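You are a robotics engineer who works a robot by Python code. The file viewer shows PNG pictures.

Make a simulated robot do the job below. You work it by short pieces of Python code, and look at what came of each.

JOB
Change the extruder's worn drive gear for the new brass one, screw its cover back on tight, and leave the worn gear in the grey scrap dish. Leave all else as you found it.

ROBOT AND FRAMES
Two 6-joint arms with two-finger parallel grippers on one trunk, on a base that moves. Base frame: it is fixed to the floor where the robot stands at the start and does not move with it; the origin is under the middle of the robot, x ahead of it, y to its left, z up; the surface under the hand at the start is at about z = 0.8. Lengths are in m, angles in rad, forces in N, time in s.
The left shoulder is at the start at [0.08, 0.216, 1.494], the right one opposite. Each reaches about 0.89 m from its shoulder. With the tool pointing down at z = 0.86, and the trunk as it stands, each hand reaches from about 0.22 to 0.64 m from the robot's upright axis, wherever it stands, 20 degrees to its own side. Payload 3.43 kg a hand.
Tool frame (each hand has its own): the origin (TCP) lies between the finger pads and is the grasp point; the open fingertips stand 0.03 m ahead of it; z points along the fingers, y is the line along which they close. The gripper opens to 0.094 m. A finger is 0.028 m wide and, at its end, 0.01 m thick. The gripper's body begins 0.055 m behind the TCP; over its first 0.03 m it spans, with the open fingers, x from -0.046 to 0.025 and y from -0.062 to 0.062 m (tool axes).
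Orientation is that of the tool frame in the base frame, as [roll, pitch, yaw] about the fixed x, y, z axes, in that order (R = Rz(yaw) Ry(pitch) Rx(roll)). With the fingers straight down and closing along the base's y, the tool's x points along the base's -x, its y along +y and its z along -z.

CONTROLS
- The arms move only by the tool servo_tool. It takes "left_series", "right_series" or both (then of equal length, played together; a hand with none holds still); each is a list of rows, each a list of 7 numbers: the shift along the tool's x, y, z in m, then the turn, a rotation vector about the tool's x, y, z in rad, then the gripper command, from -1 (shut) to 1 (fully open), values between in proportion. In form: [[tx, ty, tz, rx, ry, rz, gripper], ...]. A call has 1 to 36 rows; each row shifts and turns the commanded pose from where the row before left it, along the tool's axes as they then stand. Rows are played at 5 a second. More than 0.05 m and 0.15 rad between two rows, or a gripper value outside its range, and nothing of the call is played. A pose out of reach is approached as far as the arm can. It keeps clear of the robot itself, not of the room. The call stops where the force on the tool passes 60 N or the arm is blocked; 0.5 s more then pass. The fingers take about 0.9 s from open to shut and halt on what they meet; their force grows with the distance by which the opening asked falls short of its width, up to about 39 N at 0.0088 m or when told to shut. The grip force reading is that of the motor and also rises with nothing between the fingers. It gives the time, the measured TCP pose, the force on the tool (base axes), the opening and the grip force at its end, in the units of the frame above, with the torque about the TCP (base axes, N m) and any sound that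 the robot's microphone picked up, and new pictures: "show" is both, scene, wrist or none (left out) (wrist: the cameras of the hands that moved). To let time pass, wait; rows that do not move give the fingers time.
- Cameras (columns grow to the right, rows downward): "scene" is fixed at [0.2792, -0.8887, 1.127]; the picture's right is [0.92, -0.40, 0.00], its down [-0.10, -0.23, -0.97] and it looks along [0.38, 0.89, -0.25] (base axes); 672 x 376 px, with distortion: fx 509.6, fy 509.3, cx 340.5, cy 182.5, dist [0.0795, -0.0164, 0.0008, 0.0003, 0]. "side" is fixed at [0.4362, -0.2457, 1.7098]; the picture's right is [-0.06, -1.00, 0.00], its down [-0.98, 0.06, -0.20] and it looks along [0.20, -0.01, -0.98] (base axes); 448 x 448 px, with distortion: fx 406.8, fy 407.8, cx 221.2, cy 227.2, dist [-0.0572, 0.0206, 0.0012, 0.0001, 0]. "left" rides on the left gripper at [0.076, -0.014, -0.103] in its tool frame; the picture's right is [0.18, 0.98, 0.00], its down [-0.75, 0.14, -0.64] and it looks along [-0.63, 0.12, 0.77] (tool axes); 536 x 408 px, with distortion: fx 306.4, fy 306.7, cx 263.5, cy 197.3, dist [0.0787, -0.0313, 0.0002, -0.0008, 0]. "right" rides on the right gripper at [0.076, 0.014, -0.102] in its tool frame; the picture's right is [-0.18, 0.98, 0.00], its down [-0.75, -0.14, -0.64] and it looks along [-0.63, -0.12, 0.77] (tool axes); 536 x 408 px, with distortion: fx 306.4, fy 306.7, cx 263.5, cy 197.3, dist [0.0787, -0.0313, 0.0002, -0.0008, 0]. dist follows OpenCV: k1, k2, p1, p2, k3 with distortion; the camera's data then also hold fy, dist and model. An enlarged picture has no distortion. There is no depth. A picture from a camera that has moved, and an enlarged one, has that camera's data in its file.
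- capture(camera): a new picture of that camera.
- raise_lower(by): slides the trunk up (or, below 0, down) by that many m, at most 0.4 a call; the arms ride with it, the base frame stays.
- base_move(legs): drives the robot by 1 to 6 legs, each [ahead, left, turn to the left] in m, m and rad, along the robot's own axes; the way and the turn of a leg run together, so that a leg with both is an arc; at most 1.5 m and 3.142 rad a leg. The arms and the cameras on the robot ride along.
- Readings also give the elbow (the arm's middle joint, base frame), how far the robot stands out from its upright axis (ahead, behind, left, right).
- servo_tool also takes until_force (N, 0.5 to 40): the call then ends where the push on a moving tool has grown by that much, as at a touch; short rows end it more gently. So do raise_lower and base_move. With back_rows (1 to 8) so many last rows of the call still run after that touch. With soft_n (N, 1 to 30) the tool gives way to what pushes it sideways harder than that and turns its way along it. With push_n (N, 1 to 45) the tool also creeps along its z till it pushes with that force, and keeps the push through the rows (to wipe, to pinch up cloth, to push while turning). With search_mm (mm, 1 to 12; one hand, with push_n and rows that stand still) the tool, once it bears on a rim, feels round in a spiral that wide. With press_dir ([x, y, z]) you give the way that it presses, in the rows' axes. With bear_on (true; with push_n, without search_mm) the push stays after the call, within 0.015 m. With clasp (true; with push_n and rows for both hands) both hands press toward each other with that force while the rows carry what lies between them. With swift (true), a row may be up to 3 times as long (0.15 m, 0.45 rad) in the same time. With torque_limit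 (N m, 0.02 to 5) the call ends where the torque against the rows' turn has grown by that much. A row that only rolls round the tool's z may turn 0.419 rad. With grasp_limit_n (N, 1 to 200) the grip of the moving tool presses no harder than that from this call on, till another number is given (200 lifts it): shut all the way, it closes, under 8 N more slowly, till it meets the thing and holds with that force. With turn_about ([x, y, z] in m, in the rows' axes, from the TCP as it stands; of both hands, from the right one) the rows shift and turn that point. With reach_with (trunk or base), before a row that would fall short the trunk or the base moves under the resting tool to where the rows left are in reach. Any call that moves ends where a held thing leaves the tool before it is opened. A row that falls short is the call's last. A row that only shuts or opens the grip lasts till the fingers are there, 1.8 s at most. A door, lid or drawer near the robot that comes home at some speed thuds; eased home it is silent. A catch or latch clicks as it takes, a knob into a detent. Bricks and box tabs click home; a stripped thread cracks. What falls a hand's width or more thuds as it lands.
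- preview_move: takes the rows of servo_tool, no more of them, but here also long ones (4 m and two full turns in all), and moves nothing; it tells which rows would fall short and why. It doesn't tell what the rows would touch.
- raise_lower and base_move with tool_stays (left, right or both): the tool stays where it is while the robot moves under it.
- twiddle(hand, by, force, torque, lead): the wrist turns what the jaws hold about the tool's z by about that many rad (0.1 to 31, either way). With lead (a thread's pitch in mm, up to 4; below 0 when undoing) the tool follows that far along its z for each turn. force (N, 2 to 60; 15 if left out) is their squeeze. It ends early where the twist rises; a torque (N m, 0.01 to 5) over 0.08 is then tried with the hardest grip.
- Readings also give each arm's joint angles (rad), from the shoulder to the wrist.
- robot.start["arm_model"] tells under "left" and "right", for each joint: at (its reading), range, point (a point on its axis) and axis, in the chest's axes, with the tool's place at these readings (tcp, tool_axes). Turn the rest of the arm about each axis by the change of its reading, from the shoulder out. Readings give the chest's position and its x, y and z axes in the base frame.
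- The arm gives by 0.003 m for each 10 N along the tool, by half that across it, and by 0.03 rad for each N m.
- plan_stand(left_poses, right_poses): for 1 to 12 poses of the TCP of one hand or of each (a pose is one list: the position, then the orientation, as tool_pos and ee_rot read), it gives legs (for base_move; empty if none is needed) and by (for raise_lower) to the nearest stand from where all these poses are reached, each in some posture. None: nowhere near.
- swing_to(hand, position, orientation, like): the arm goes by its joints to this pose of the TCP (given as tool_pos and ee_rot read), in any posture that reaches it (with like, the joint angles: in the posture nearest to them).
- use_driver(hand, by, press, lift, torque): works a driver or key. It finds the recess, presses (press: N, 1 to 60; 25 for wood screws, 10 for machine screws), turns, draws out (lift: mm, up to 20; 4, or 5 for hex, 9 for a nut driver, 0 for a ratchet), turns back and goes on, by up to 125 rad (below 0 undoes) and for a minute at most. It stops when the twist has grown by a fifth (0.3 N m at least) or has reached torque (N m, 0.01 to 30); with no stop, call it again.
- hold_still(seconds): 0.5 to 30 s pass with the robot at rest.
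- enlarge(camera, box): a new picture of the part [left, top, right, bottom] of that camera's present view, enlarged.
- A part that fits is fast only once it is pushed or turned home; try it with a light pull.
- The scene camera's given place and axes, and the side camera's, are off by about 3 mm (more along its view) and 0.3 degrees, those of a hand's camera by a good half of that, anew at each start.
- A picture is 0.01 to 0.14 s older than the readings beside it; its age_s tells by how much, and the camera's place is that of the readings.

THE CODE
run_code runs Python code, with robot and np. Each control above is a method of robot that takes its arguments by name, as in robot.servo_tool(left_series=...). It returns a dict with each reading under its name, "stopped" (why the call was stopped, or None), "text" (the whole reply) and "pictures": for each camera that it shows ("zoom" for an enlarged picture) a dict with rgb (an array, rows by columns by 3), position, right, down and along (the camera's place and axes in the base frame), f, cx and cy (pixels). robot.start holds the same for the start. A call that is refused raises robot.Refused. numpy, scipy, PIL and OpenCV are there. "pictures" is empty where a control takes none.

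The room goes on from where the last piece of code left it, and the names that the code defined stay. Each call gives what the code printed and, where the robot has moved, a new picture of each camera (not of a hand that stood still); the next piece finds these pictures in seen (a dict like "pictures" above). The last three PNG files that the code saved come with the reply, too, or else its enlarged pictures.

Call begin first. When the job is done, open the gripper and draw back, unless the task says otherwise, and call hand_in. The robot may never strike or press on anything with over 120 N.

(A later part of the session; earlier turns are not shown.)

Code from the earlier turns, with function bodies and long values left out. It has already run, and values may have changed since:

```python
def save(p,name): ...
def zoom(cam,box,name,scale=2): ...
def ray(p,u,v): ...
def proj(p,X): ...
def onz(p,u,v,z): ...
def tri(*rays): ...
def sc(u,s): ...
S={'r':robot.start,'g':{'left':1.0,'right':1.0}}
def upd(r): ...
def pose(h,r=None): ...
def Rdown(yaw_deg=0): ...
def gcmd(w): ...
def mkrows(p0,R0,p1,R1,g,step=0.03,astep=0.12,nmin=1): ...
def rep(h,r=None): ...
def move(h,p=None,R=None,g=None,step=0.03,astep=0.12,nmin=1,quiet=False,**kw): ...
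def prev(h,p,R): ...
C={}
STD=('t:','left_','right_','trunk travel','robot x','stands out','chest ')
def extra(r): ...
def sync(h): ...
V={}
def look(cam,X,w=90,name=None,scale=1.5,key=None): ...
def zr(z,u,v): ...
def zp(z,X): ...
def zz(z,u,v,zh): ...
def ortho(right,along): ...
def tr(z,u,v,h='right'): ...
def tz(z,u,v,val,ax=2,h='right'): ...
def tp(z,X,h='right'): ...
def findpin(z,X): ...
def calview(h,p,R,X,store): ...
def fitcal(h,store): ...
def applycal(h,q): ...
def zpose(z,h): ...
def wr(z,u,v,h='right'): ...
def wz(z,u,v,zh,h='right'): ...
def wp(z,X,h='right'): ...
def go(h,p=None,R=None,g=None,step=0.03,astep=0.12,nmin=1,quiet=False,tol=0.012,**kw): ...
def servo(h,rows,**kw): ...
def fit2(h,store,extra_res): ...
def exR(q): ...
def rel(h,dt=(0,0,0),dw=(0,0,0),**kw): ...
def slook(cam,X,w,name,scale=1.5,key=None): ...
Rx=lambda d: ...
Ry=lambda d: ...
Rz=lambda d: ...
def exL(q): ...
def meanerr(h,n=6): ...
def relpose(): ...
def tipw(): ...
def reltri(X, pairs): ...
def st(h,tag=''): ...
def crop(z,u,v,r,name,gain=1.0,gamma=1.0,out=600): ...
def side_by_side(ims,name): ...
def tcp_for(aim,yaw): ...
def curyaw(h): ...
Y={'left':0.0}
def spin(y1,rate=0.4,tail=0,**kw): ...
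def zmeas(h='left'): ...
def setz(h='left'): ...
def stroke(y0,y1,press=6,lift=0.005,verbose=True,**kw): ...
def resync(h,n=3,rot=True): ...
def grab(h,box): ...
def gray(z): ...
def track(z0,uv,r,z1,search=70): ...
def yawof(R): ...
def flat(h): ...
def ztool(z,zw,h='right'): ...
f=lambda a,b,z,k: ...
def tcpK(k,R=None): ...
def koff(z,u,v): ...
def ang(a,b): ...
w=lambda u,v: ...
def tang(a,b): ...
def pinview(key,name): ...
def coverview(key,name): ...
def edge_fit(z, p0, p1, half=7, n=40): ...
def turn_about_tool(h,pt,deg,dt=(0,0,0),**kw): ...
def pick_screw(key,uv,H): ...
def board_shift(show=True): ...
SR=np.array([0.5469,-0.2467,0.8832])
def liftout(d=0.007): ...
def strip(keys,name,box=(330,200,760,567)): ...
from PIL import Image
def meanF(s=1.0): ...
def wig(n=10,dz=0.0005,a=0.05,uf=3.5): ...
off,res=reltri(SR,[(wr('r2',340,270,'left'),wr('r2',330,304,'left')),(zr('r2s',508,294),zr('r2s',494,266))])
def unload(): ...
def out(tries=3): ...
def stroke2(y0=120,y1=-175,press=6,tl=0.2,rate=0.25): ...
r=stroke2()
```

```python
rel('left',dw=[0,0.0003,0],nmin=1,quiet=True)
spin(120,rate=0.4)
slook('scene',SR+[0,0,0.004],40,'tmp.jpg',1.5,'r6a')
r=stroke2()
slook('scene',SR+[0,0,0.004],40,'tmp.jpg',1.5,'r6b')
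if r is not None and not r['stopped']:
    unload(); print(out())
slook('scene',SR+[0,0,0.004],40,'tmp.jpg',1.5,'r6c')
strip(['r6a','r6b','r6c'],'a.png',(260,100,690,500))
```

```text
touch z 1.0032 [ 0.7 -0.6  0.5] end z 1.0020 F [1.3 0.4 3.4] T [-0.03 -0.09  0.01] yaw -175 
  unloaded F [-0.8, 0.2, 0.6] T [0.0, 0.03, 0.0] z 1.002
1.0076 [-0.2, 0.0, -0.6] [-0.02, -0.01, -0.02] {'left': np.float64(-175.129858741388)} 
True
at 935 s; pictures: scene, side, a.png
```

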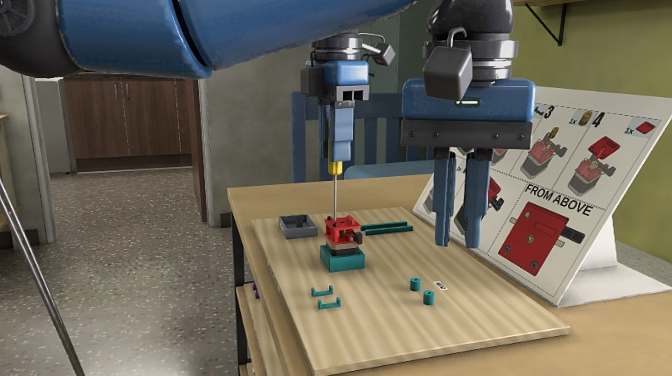

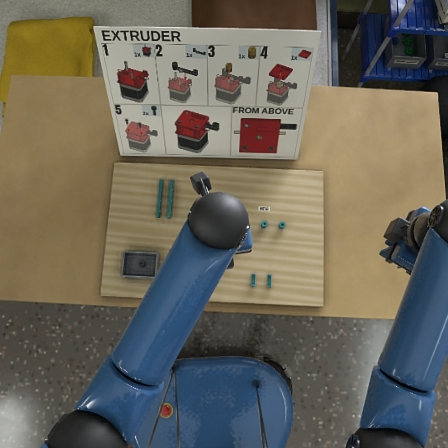

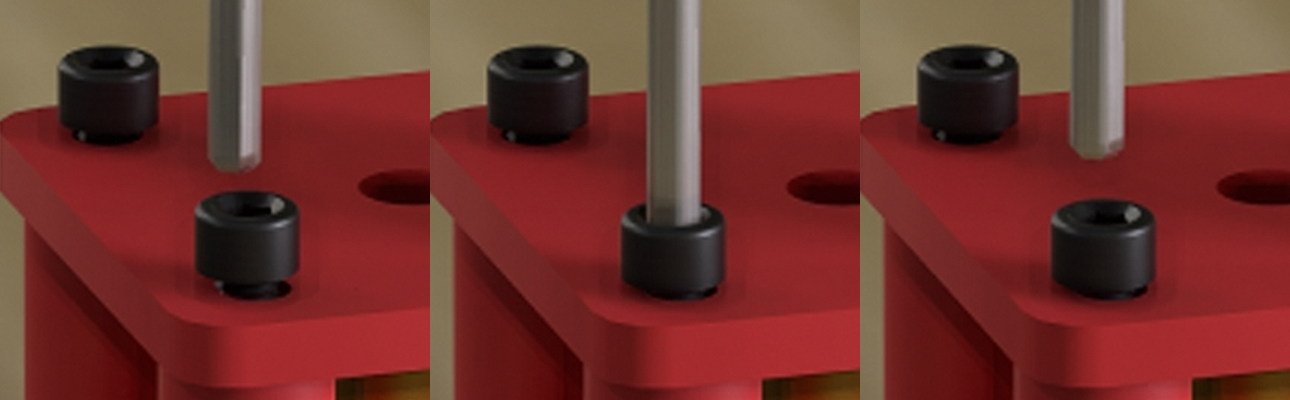

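```python
rel('left',dw=[0.0003,0,0],nmin=1,quiet=True)
spin(120,rate=0.4)
slook('scene',SR+[0,0,0.004],40,'tmp.jpg',1.5,'r7a')
r=stroke2(rate=0.16,tl=0.15)
slook('scene',SR+[0,0,0.004],40,'tmp.jpg',1.5,'r7b')
if r is not None and not r['stopped']:
    unload(); print(out())
slook('scene',SR+[0,0,0.004],40,'tmp.jpg',1.5,'r7c')
strip(['r7a','r7b','r7c'],'a.png',(260,100,690,500))
```

```text
touch z 1.0022 [ 0.5 -0.6  0.9] end z 1.0016 F [-1.5 -0.3  8. ] T [0.09 0.13 0.02] yaw -175 
  unloaded F [0.1, 1.0, 0.8] T [0.04, 0.02, 0.0] z 1.0016
1.0065 [0.4, 0.1, -0.1] [-0.01, -0.02, 0.02] {'left': np.float64(-174.8433798438226)} 
True
at 955 s; pictures: scene, side, a.png
```

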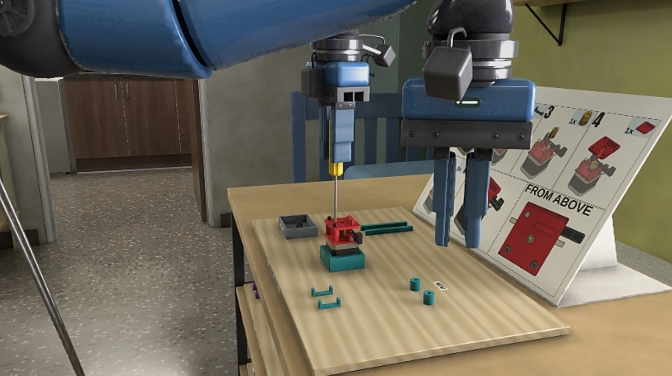

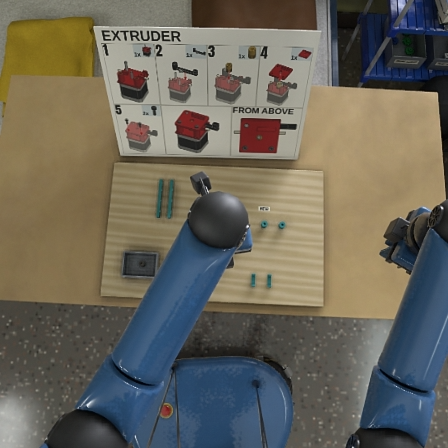

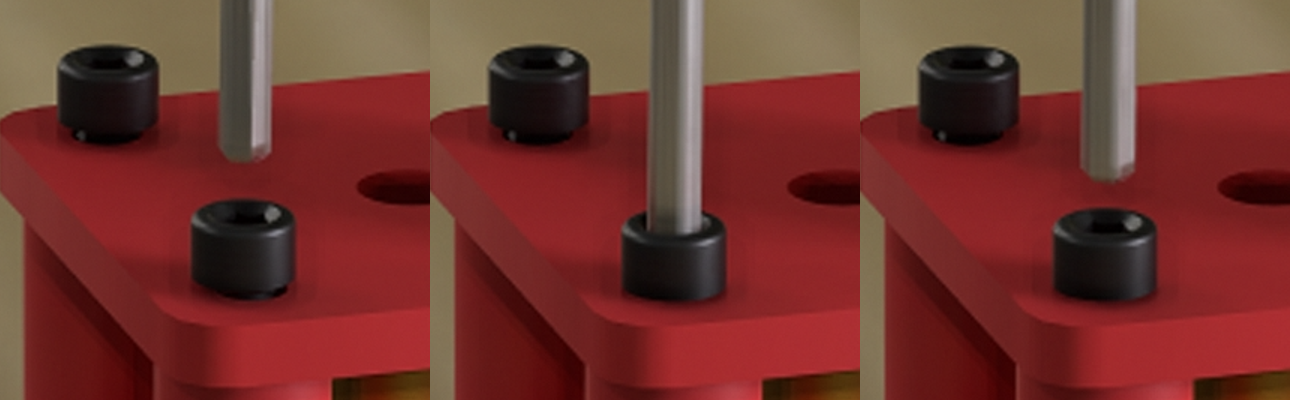

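```python
spin(120,rate=0.4)
slook('scene',SR+[0,0,0.004],40,'tmp.jpg',1.5,'r8a')
r=stroke2(rate=0.08,tl=0.12,press=8)
meanF(0.6)
slook('scene',SR+[0,0,0.004],40,'tmp.jpg',1.5,'r8b')
strip(['r8a','r8b'],'a.png',(260,100,690,500))
```

```text
touch z 1.0014 [ 1.1 -0.7  1. ] end z 1.0012 F [0.8 0.8 8.7] T [ 0.17 -0.05 -0.02] yaw -175 
F [-1.4  0.8  8.8] T [0.15 0.14 0.  ] z 1.0012
at 975 s; pictures: scene, left, side, a.png
```

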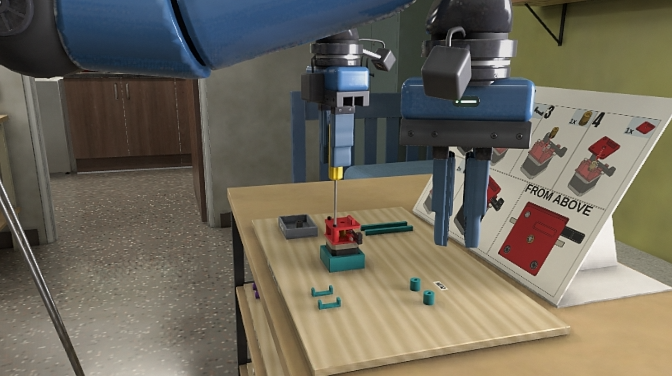

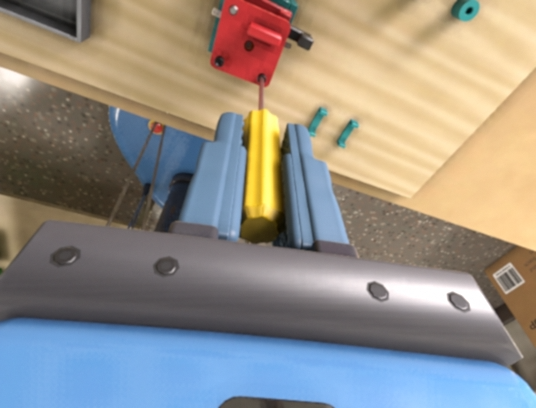

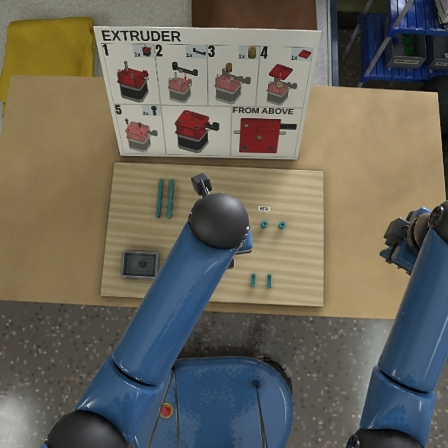

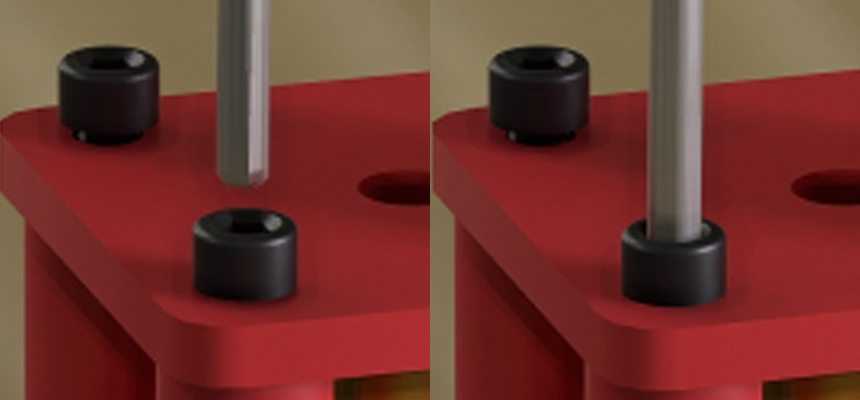

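```python
unload(); print(out())
slook('scene',SR+[0,0,0.004],40,'a.png',1.5,'r9')
for k in ['t1s','t2s','t8s','t9s','r9']:
    z=V[k]; print(k,np.shape(z['rgb']),z['f'],z['cx'],z['cy'])
Image.fromarray(np.array(V['t9s']['rgb']).astype('uint8')).resize((1008,567)).save('b.png')
Image.fromarray(np.array(V['t2s']['rgb']).astype('uint8')).resize((1008,567)).save('c.png')
```

```text
unloaded F [1.1, 0.1, 4.0] T [-0.04, -0.09, 0.0] z 1.0012
1.0066 [0.3, 0.5, -0.2] [0.03, -0.01, -0.01] {'left': np.float64(-175.01526718236184)} 
True
t1s (378, 672, 3) 3053.4 500.2 254.5
t2s (378, 672, 3) 4279.6 432.4 -63.2
t8s (378, 672, 3) 4272.6 432.2 -87.8
t9s (378, 672, 3) 4272.6 432.2 -87.8
r9 (378, 672, 3) 7980.4 422.3 -430.2
at 983 s; pictures: scene, left, side, a.png, b.png, c.png
```

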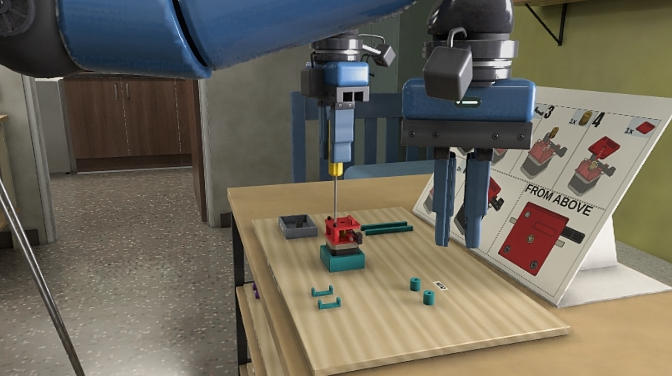

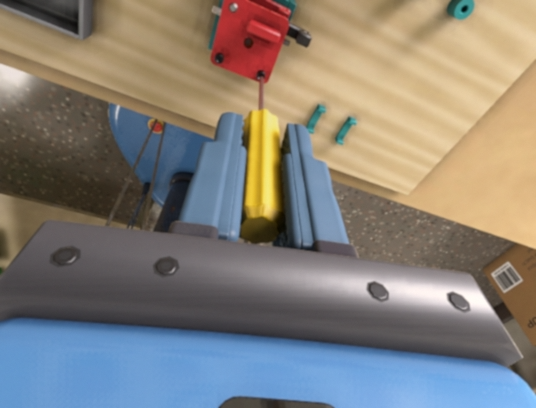

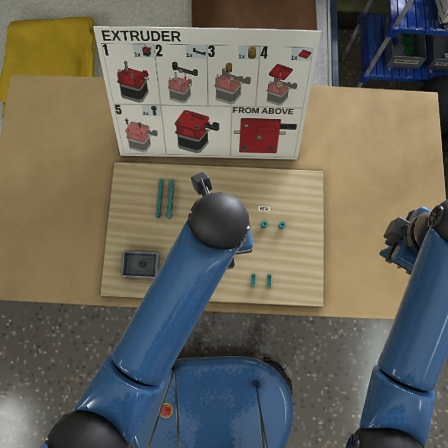

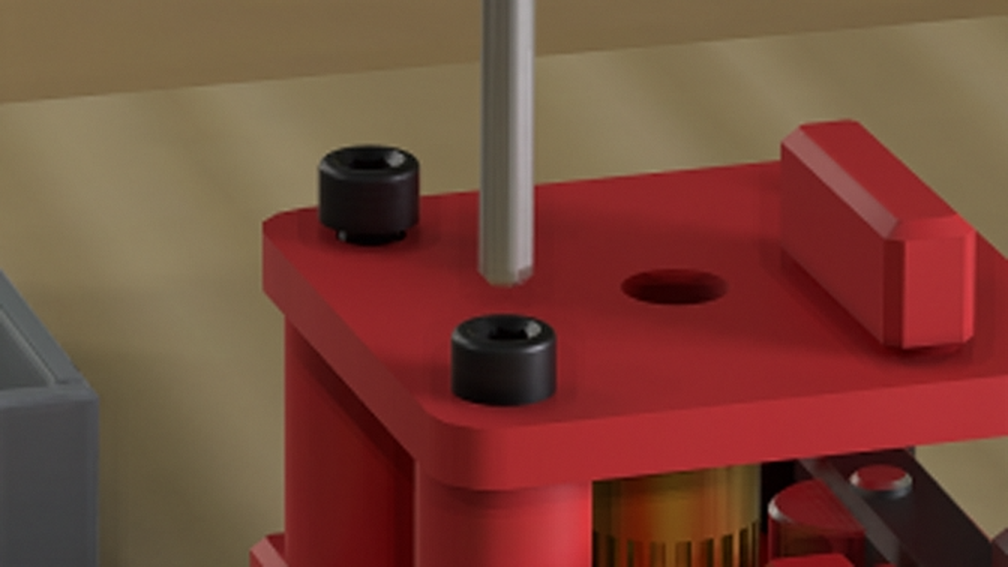

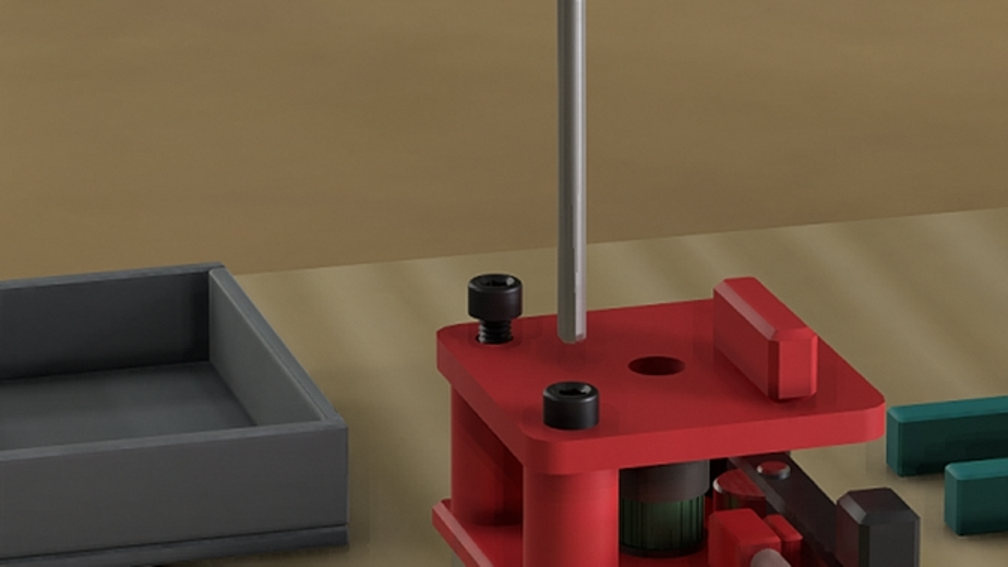

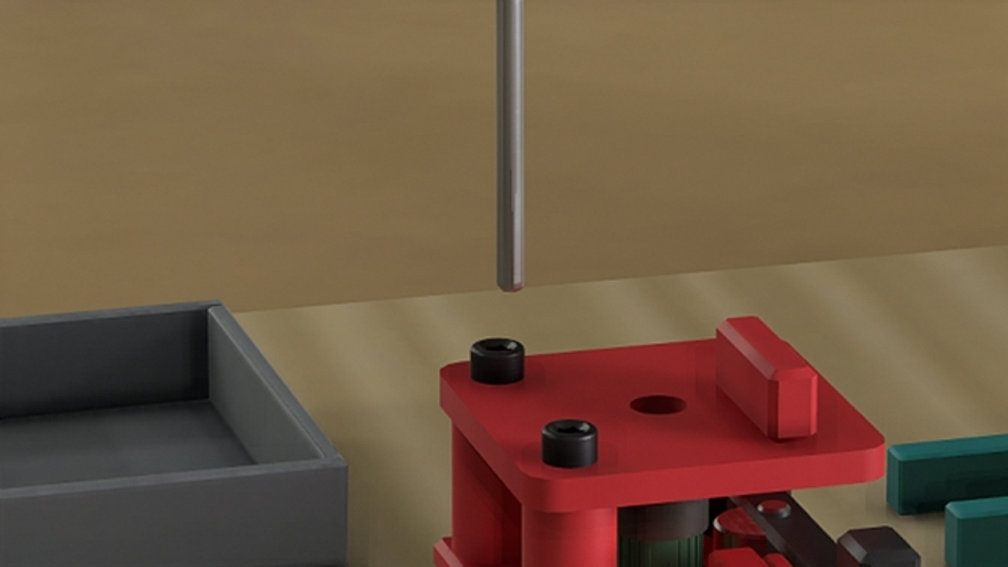

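```python
spin(120,rate=0.4)
slook('scene',SR+[0,0,0.004],40,'tmp.jpg',1.5,'r10a')
r=stroke2(rate=0.08,tl=0.12,press=8)
meanF(0.6)
slook('scene',SR+[0,0,0.004],40,'tmp.jpg',1.5,'r10b')
strip(['r10a','r10b'],'a.png',(260,100,690,520))
```

```text
touch z 1.0013 [ 1.1 -0.1  0.4] end z 1.0002 F [ 0.1 -0.2  8. ] T [ 0.06 -0.02  0.01] yaw -175 
F [0.7 1.1 9.5] T [ 0.14 -0.06  0.01] z 1.0002
at 1004 s; pictures: scene, left, side, a.png
```

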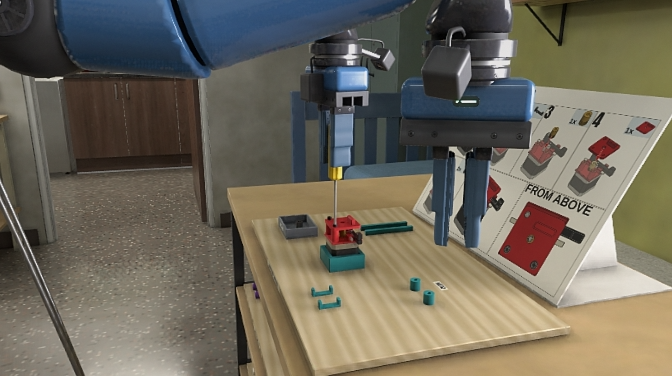

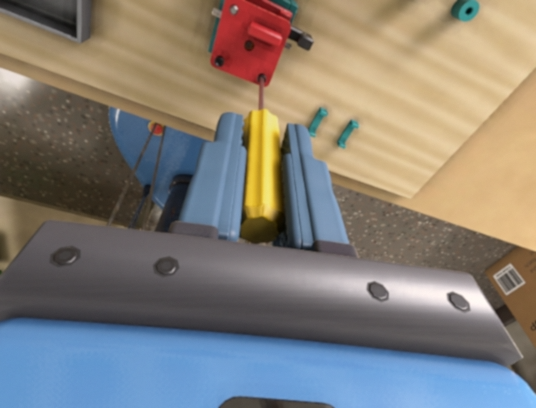

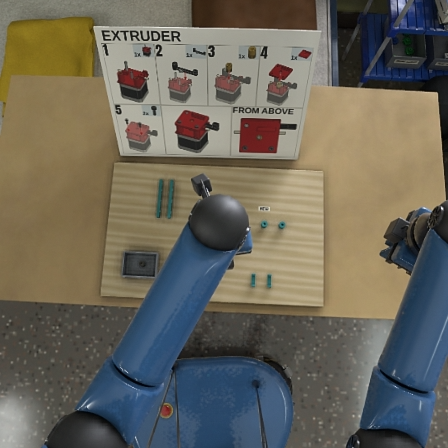

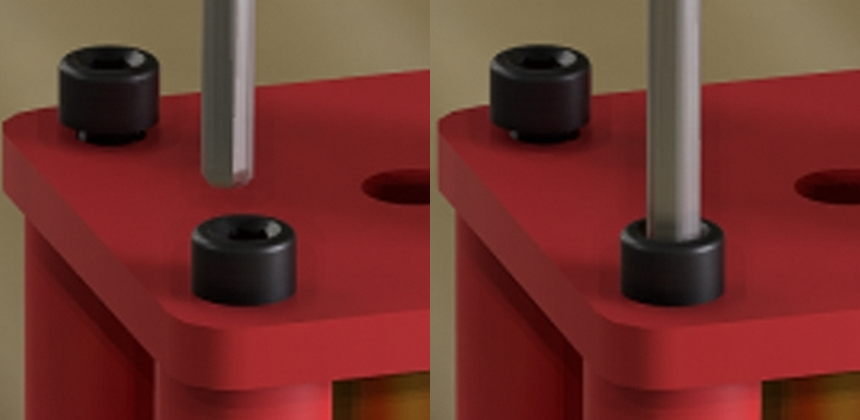

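```python
HIST=[]
def upd(r):
    if 'left_tool_pos' in r:
        S['r']=r; HIST.append(r['text'])
        x=extra(r)
        if x and not x.startswith('stopped in row') : print('   [msg]',r['t'],x)
    return r
print(STD)
unload(); print(out())
spin(120,rate=0.4)
slook('scene',SR+[0,0,0.000],24,'a.png',1.5,'r11s')
look('left',SR,50,'b.png',1.5,'r11')
```

```text
('t:', 'left_', 'right_', 'trunk travel', 'robot x', 'stands out', 'chest ')
  unloaded F [1.3, 0.0, 1.2] T [0.01, -0.08, -0.01] z 1.0003
1.0008 [1.3, -0.1, -1.9] [-0.02, -0.11, 0.02] {'left': np.float64(-173.06721067891704)} stopped in row 5 (left hand): the force on the tool changed by as much as was asked; the commanded pose now lies on the row's line, as far along as the tool got
1.0017 [0.0, 0.5, -2.6] [0.01, -0.13, -0.01] {'left': np.float64(-173.98394315112637)} stopped in row 7 (left hand): the force on the tool changed by as much as was asked; the commanded pose now lies on the row's line, as far along as the tool got
1.0086 [-0.4, -0.3, -1.6] [0.0, 0.0, 0.01] {'left': np.float64(-172.9526191198909)} 
True
at 1017 s; pictures: scene, left, side, a.png, b.png
```

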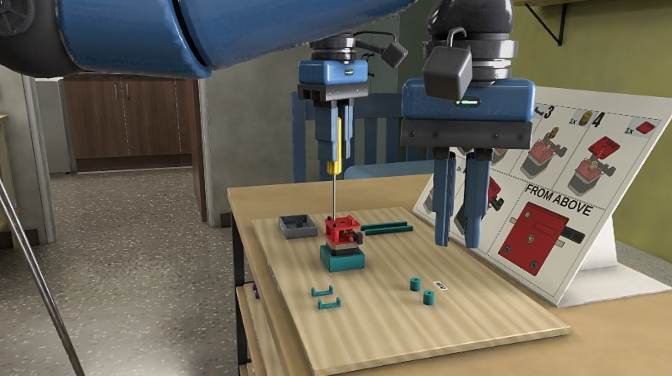

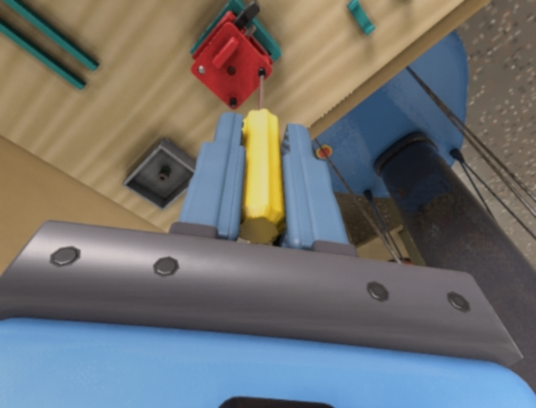

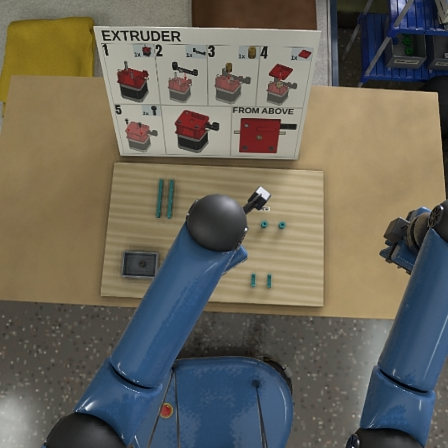

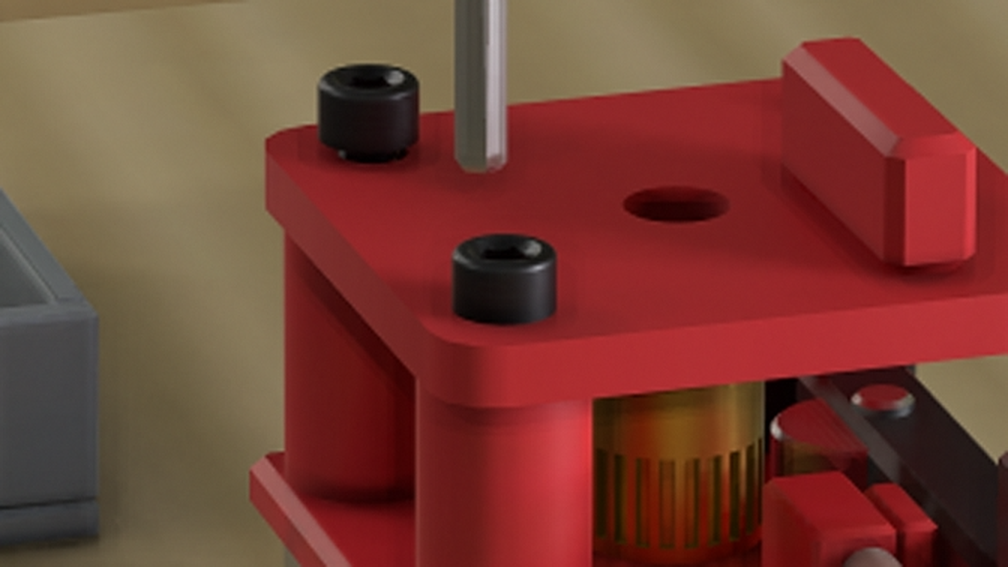

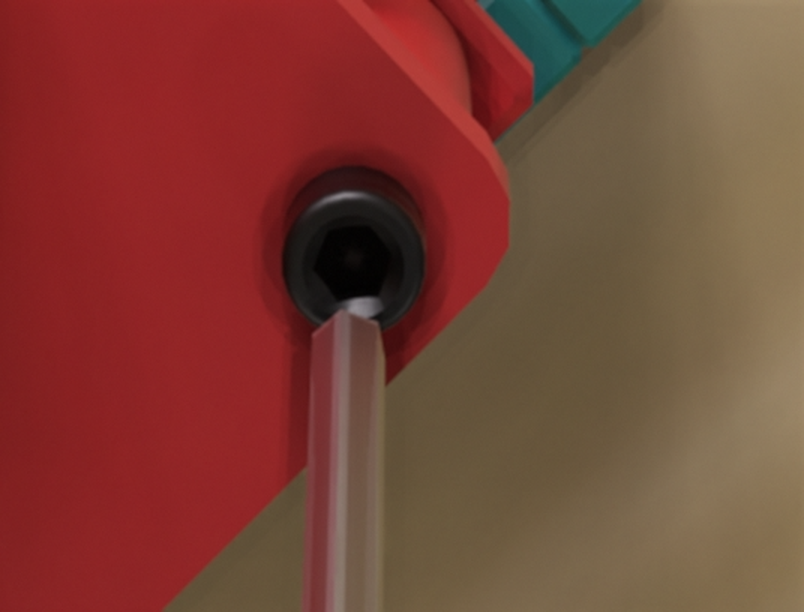

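```python
SR2=np.array([0.5469,-0.2467,0.881])
off,res=reltri(SR2,[(wr('r11',354,262,'left'),wr('r11',346,336,'left')),(zr('r11s',505,250),zr('r11s',481,166))])
print(off*1000,res)
rel('left',dw=[-0.8*off[0],-0.8*off[1],-0.002],nmin=3)
slook('scene',SR+[0,0,0.000],24,'a.png',1.5,'r12s')
look('left',SR,50,'b.png',1.5,'r12')
def enh(k,box,s=3,gam=0.5):
    a=np.array(V[k]['rgb']).astype('uint8'); im=Image.fromarray(a); im=im.resize((int(im.width*1.5),int(im.height*1.5)),Image.BICUBIC).crop(box)
    a=(np.clip(np.array(im)/160.,0,1)**gam*255).astype('uint8'); im=Image.fromarray(a); return im.resize((im.width*s,im.height*s),Image.BICUBIC)
def row(ims,name):
    o=Image.new('RGB',(sum(i.width for i in ims),max(i.height for i in ims))); x=0
    for i in ims: o.paste(i,(x,0)); x+=i.width
    o.save(name)
row([enh('u1',(291,204,471,384),2),enh('r1',(268,168,448,348),2),enh('r11',(264,172,444,352),2)],'c.png')
```

```text
[-0.8636  1.4715  5.0588] [0.0001 0.0001]
left t 1018.6 pos [ 0.5465 -0.2478  1.007 ] err [-3.5 -1.5  1.1] mrad [-1. -1. -3.] F [-0.1 -1.  -0.1] op 0.019 gf 38.9
at 1019 s; pictures: scene, side, a.png, b.png, c.png
```

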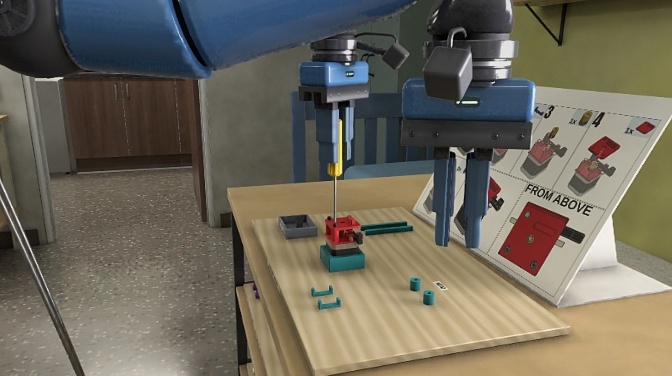

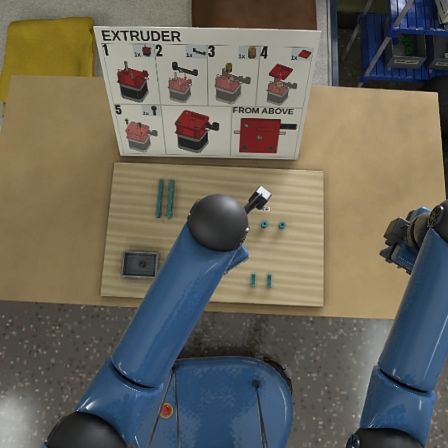

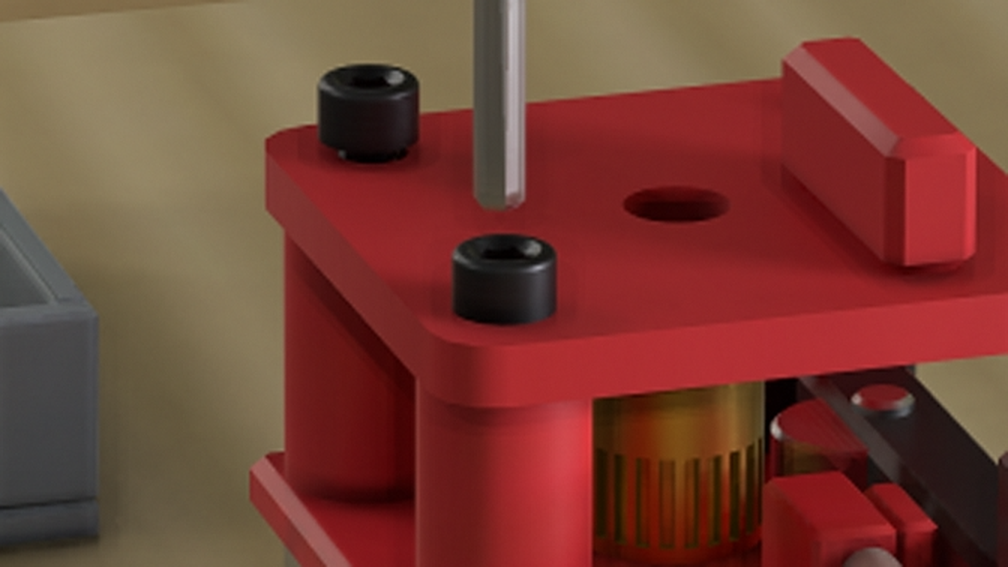

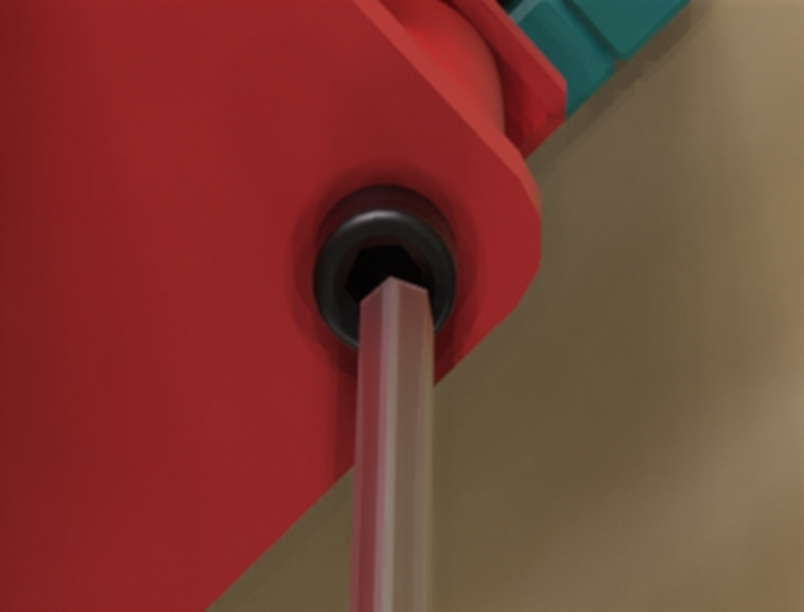

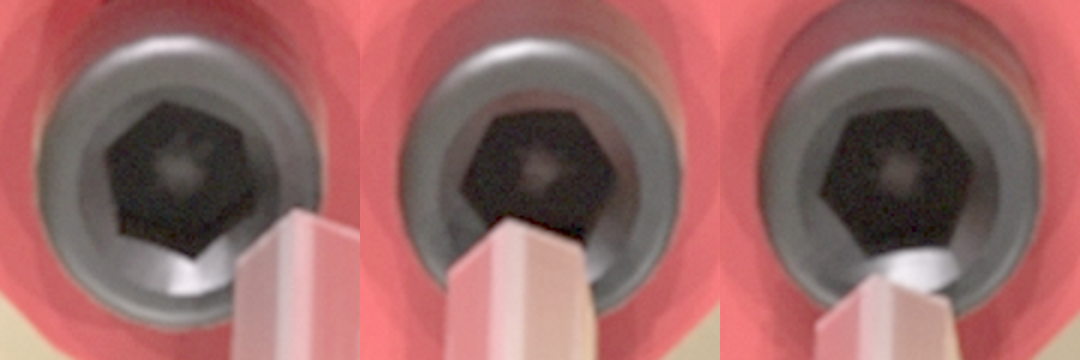

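```python
z=look('left',[0.5503,-0.2163,0.8818],50,'a.png',1.5,'r12L')
print(wp('r12L',np.array([0.5503,-0.2163,0.8818]),'left'))
u,v=wp('r12L',np.array([0.5503,-0.2163,0.8818]),'left')
row([enh('r12L',(int(u)-130,int(v)-130,int(u)+130,int(v)+130),3)],'b.png')
```

```text
[378.3676 313.754 ]
at 1019 s; pictures: a.png, b.png
```

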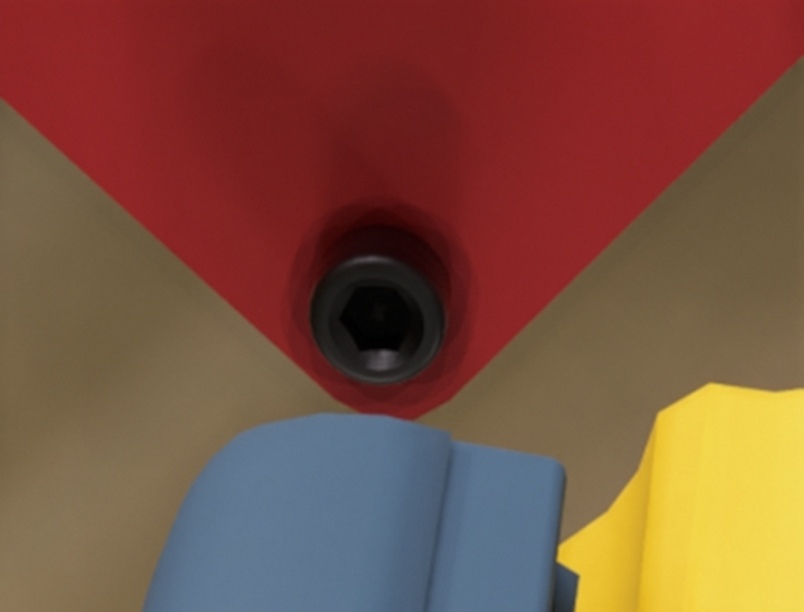

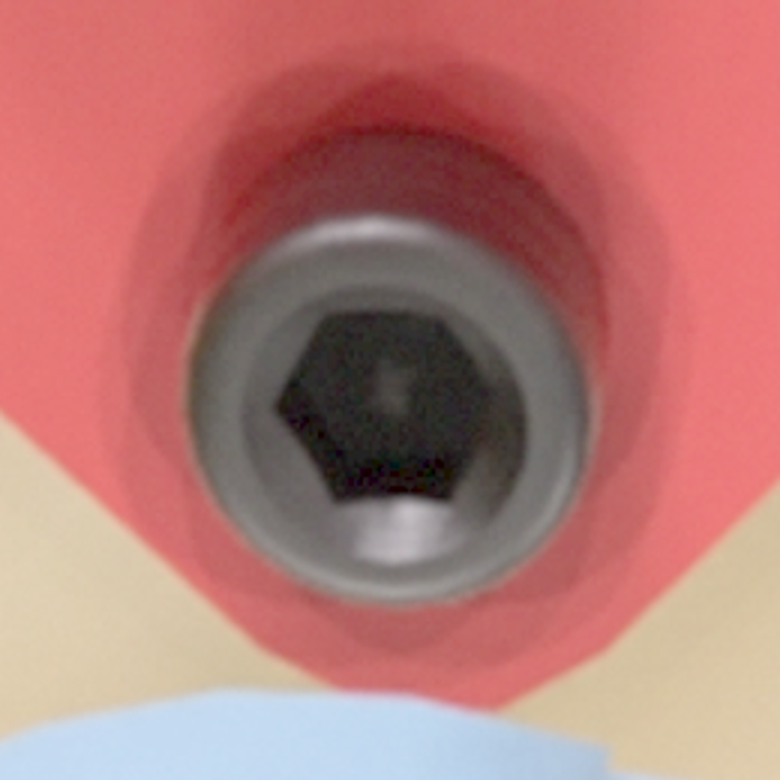

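```python
r=servo('left',[[0,0,0.0008,0,0,0,-1]]*14,until_force=3); print('touch',zmeas(),r['left_wrist_force']); setz()
slook('scene',SR+[0,0,0.030],100,'tmp.jpg',1.5,'d0')
def probe(dy,tl,press=10,rate=0.05):
    y0=Y['left']
    r=spin(y0-dy,rate=rate,tail=0,push_n=press,torque_limit=tl); setz()
    print('yaw %.1f -> %.1f'%(y0,Y['left']),'z',zmeas(),'F',r['left_wrist_force'],'T',r['left_torque'],'op',r['left_opening'],r['stopped'])
    return r
for i in range(4):
    r=probe(20,0.04)
    slook('scene',SR+[0,0,0.030],100,'tmp.jpg',1.5,'d%d'%(i+1))
    if r['stopped']: break
strip(['d%d'%j for j in range(i+2)],'a.png',(400,0,620,567))
```

```text
touch 1.0019 [0.2, -1.0, -0.1]
yaw 120.0 -> 100.0 z 1.0016 F [0.5, -0.5, 8.7] T [-0.02, 0.04, 0.02] op 0.019 None
yaw 100.0 -> 80.0 z 1.0001 F [0.1, 1.6, 10.4] T [0.19, -0.06, 0.01] op 0.019 None
yaw 80.0 -> 60.0 z 1.0007 F [0.5, 1.3, 11.6] T [0.15, -0.04, 0.03] op 0.019 None
yaw 60.0 -> 40.0 z 1.0007 F [-0.3, 1.8, 11.0] T [0.17, -0.09, 0.02] op 0.019 None
at 1030 s; pictures: scene, left, side, a.png
```

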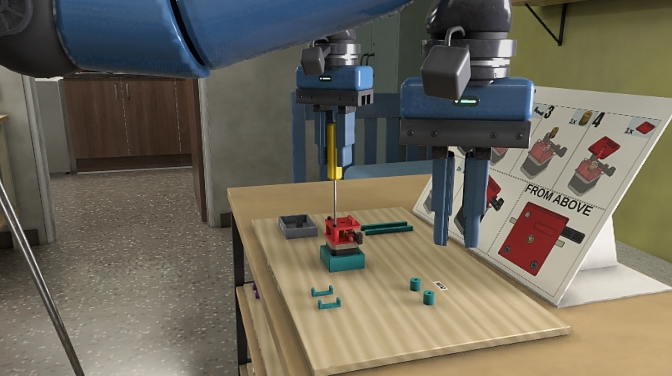

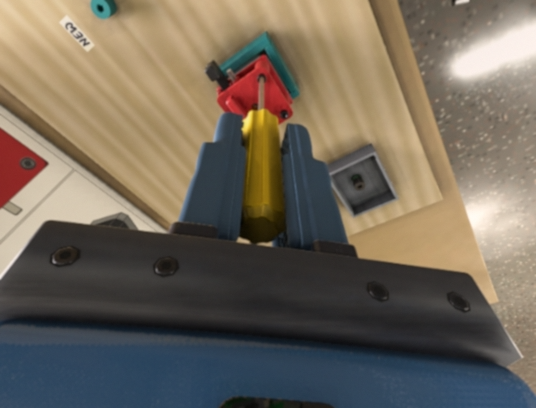

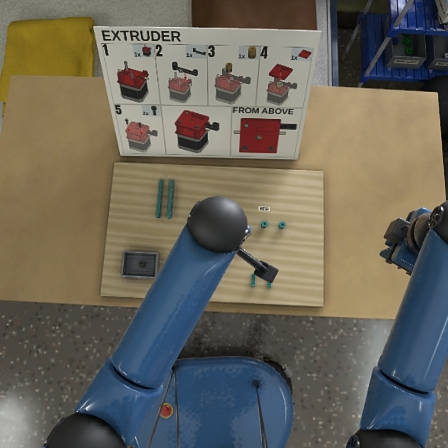

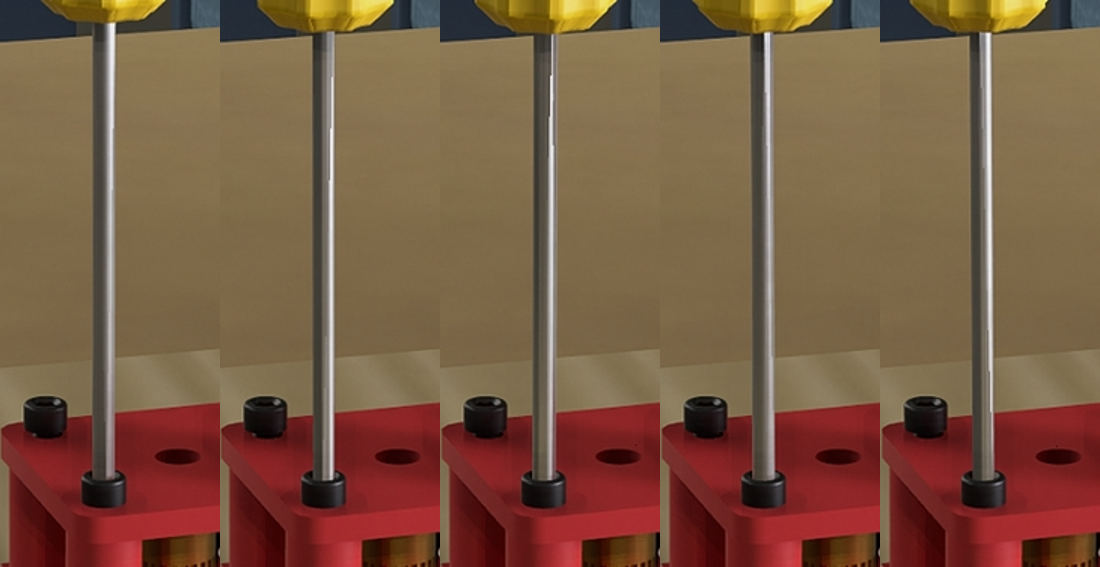

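```python
unload(); print(out())
rel('left',dw=[0,0,0.002],quiet=True)
spin(120,rate=0.4)
slook('scene',SR+[0,0,0.000],24,'a.png',1.5,'r13s')
look('left',SR,50,'tmp.jpg',1.5,'r13')
u,v=wp('r13',SR2,'left')
row([enh('r11',(354-110,262-110,354+110,262+110),2),enh('r13',(int(u)-110,int(v)-110,int(u)+110,int(v)+110),2)],'b.png')
```

```text
unloaded F [0.3, 0.9, 5.1] T [0.01, -0.08, 0.04] z 0.9998
1.0028 [-0.3, -0.7, -2.4] [-0.05, -0.11, -0.01] {'left': np.float64(40.71396000369687)} stopped in row 8 (left hand): the force on the tool changed by as much as was asked; the commanded pose now lies on the row's line, as far along as the tool got
1.0072 [0.2, 0.4, 0.4] [-0.04, -0.01, 0.01] {'left': np.float64(40.88584734223613)} 
True
at 1042 s; pictures: scene, left, side, a.png, b.png
```

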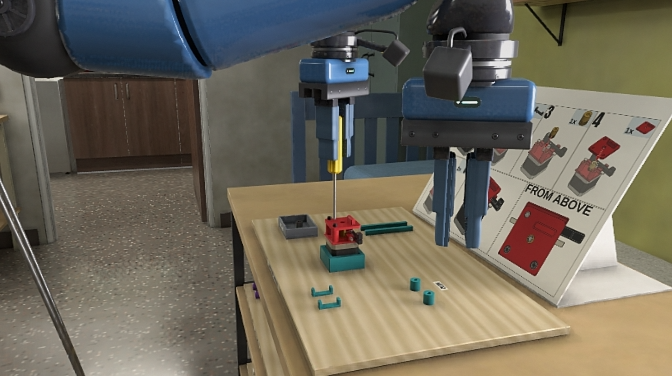

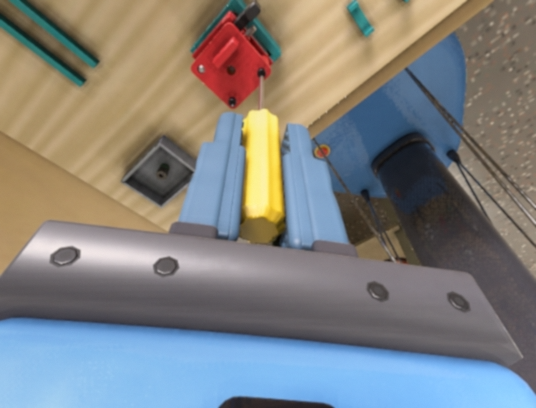

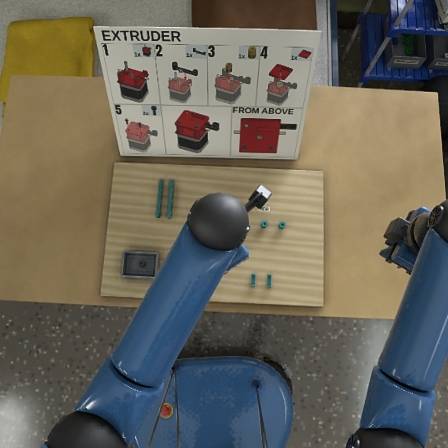

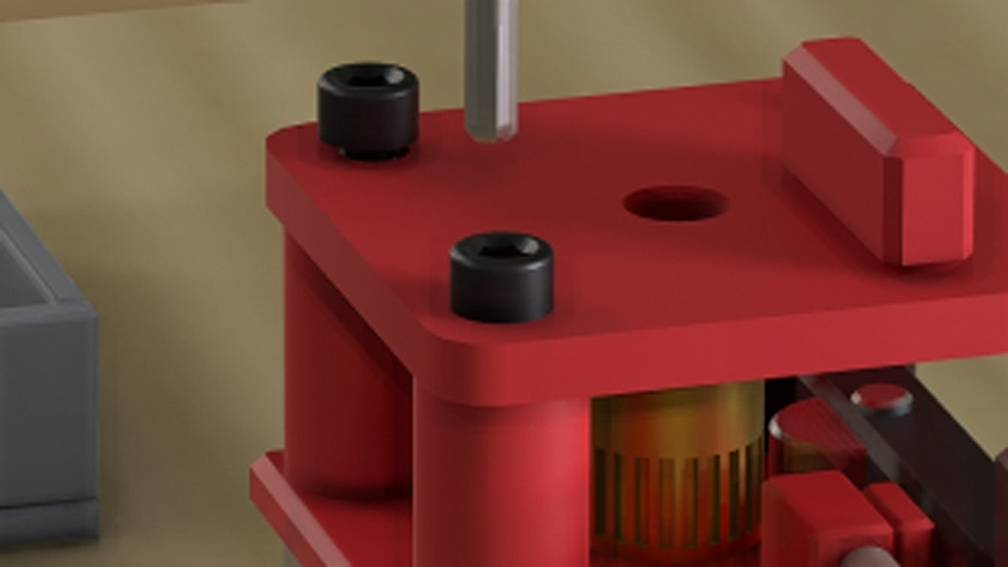

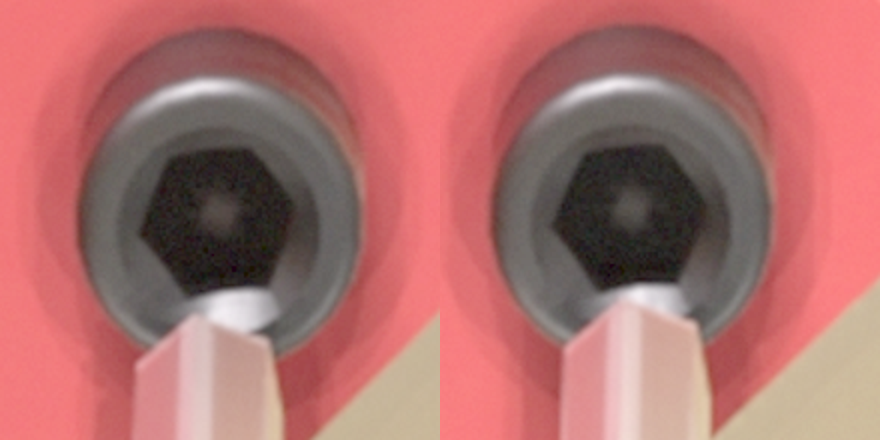

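```python
rel('left',dw=[0.0002,0,0],quiet=True)
r=servo('left',[[0,0,0.0008,0,0,0,-1]]*16,until_force=3); print('touch',zmeas(),r['left_wrist_force']); setz()
r=probe(28,0.04,press=10)
F,T=meanF(1.0)
def probe2(dy,tl,rate=0.05):
    y0=Y['left']
    r=spin(y0-dy,rate=rate,tail=0,torque_limit=tl); 
    print('yaw %.1f -> %.1f'%(y0,Y['left']),'z',zmeas(),'F',r['left_wrist_force'],'T',r['left_torque'],'op',r['left_opening'],r['stopped'])
    return r
for i in range(8):
    r=probe2(8,0.03,rate=0.05)
    if r['stopped']: break
```

```text
touch 1.0022 [-0.3, -0.3, 0.8]
yaw 120.0 -> 98.9 z 1.0011 F [-0.7, 1.3, 0.9] T [0.02, 0.11, -0.02] op 0.019 stopped in row 8 (left hand): the torque grew by the amount asked; the commanded pose is now the measured one
F [-1.3 -0.5  0.9] T [ 0.02  0.08 -0.03] z 1.0011
yaw 98.9 -> 90.9 z 1.0011 F [-1.0, 1.3, 0.3] T [0.04, 0.14, -0.01] op 0.019 None
yaw 90.9 -> 82.9 z 1.0011 F [-0.6, -0.4, 0.8] T [0.03, 0.1, 0.02] op 0.019 None
yaw 82.9 -> 74.9 z 1.0011 F [-0.3, 0.4, 1.3] T [0.04, 0.03, -0.02] op 0.019 None
yaw 74.9 -> 66.9 z 1.001 F [-0.3, 0.1, 1.3] T [-0.03, 0.03, 0.02] op 0.019 None
yaw 66.9 -> 58.9 z 1.0019 F [0.5, -0.6, 0.9] T [-0.01, -0.02, 0.02] op 0.019 None
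yaw 58.9 -> 50.9 z 1.0019 F [0.2, -0.3, 1.2] T [-0.02, -0.01, 0.01] op 0.019 None
yaw 50.9 -> 42.9 z 1.0012 F [-1.3, 0.2, 0.3] T [-0.1, 0.14, -0.01] op 0.019 None
yaw 42.9 -> 34.9 z 1.0013 F [-1.6, -1.0, 0.4] T [-0.07, 0.09, 0.03] op 0.019 None
at 1057 s; pictures: scene, left, side
```

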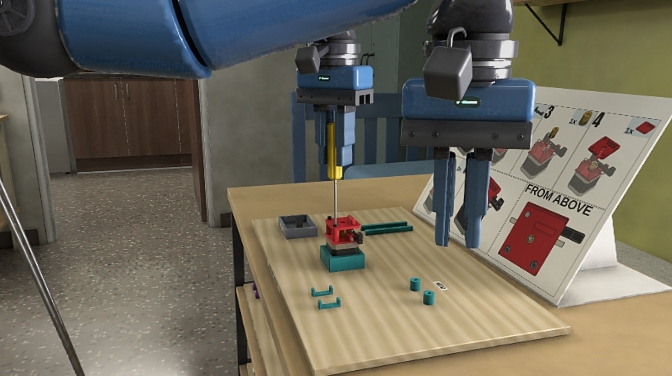

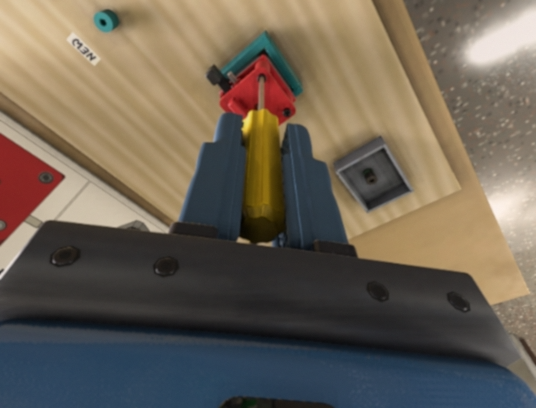

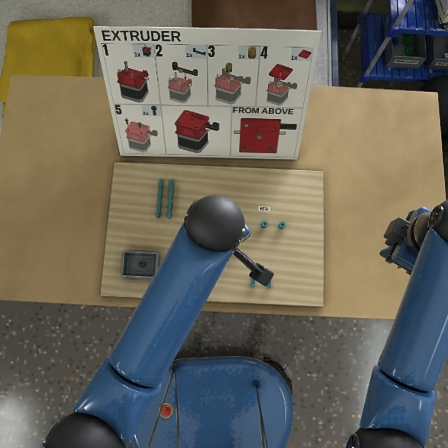

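```python
r=probe2(10,0.03)
setz(); print(out())
p=C['left'][0].copy(); p[2]=1.0125; go('left',p,quiet=True)
spin(120,rate=0.4)
def sock(key,X,name=None):
    look('left',X,50,'tmp.jpg',1.5,key)
    u,v=wp(key,X,'left')
    return enh(key,(int(u)-110,int(v)-110,int(u)+110,int(v)+110),2)
row([enh('r13',(int(wp('r13',SR2,'left')[0])-110,int(wp('r13',SR2,'left')[1])-110,int(wp('r13',SR2,'left')[0])+110,int(wp('r13',SR2,'left')[1])+110),2),sock('r14',SR2)],'b.png')
slook('scene',SR+[0,0,0.000],24,'a.png',1.5,'r14s')
```

```text
yaw 34.9 -> 24.9 z 1.0004 F [0.4, 0.5, 0.9] T [0.01, -0.01, 0.01] op 0.019 None
1.0064 [-0.2, 0.4, -1.2] [0.02, 0.0, -0.01] {'left': np.float64(25.30139531467772)} 
True
at 1063 s; pictures: scene, left, side, b.png, a.png
```

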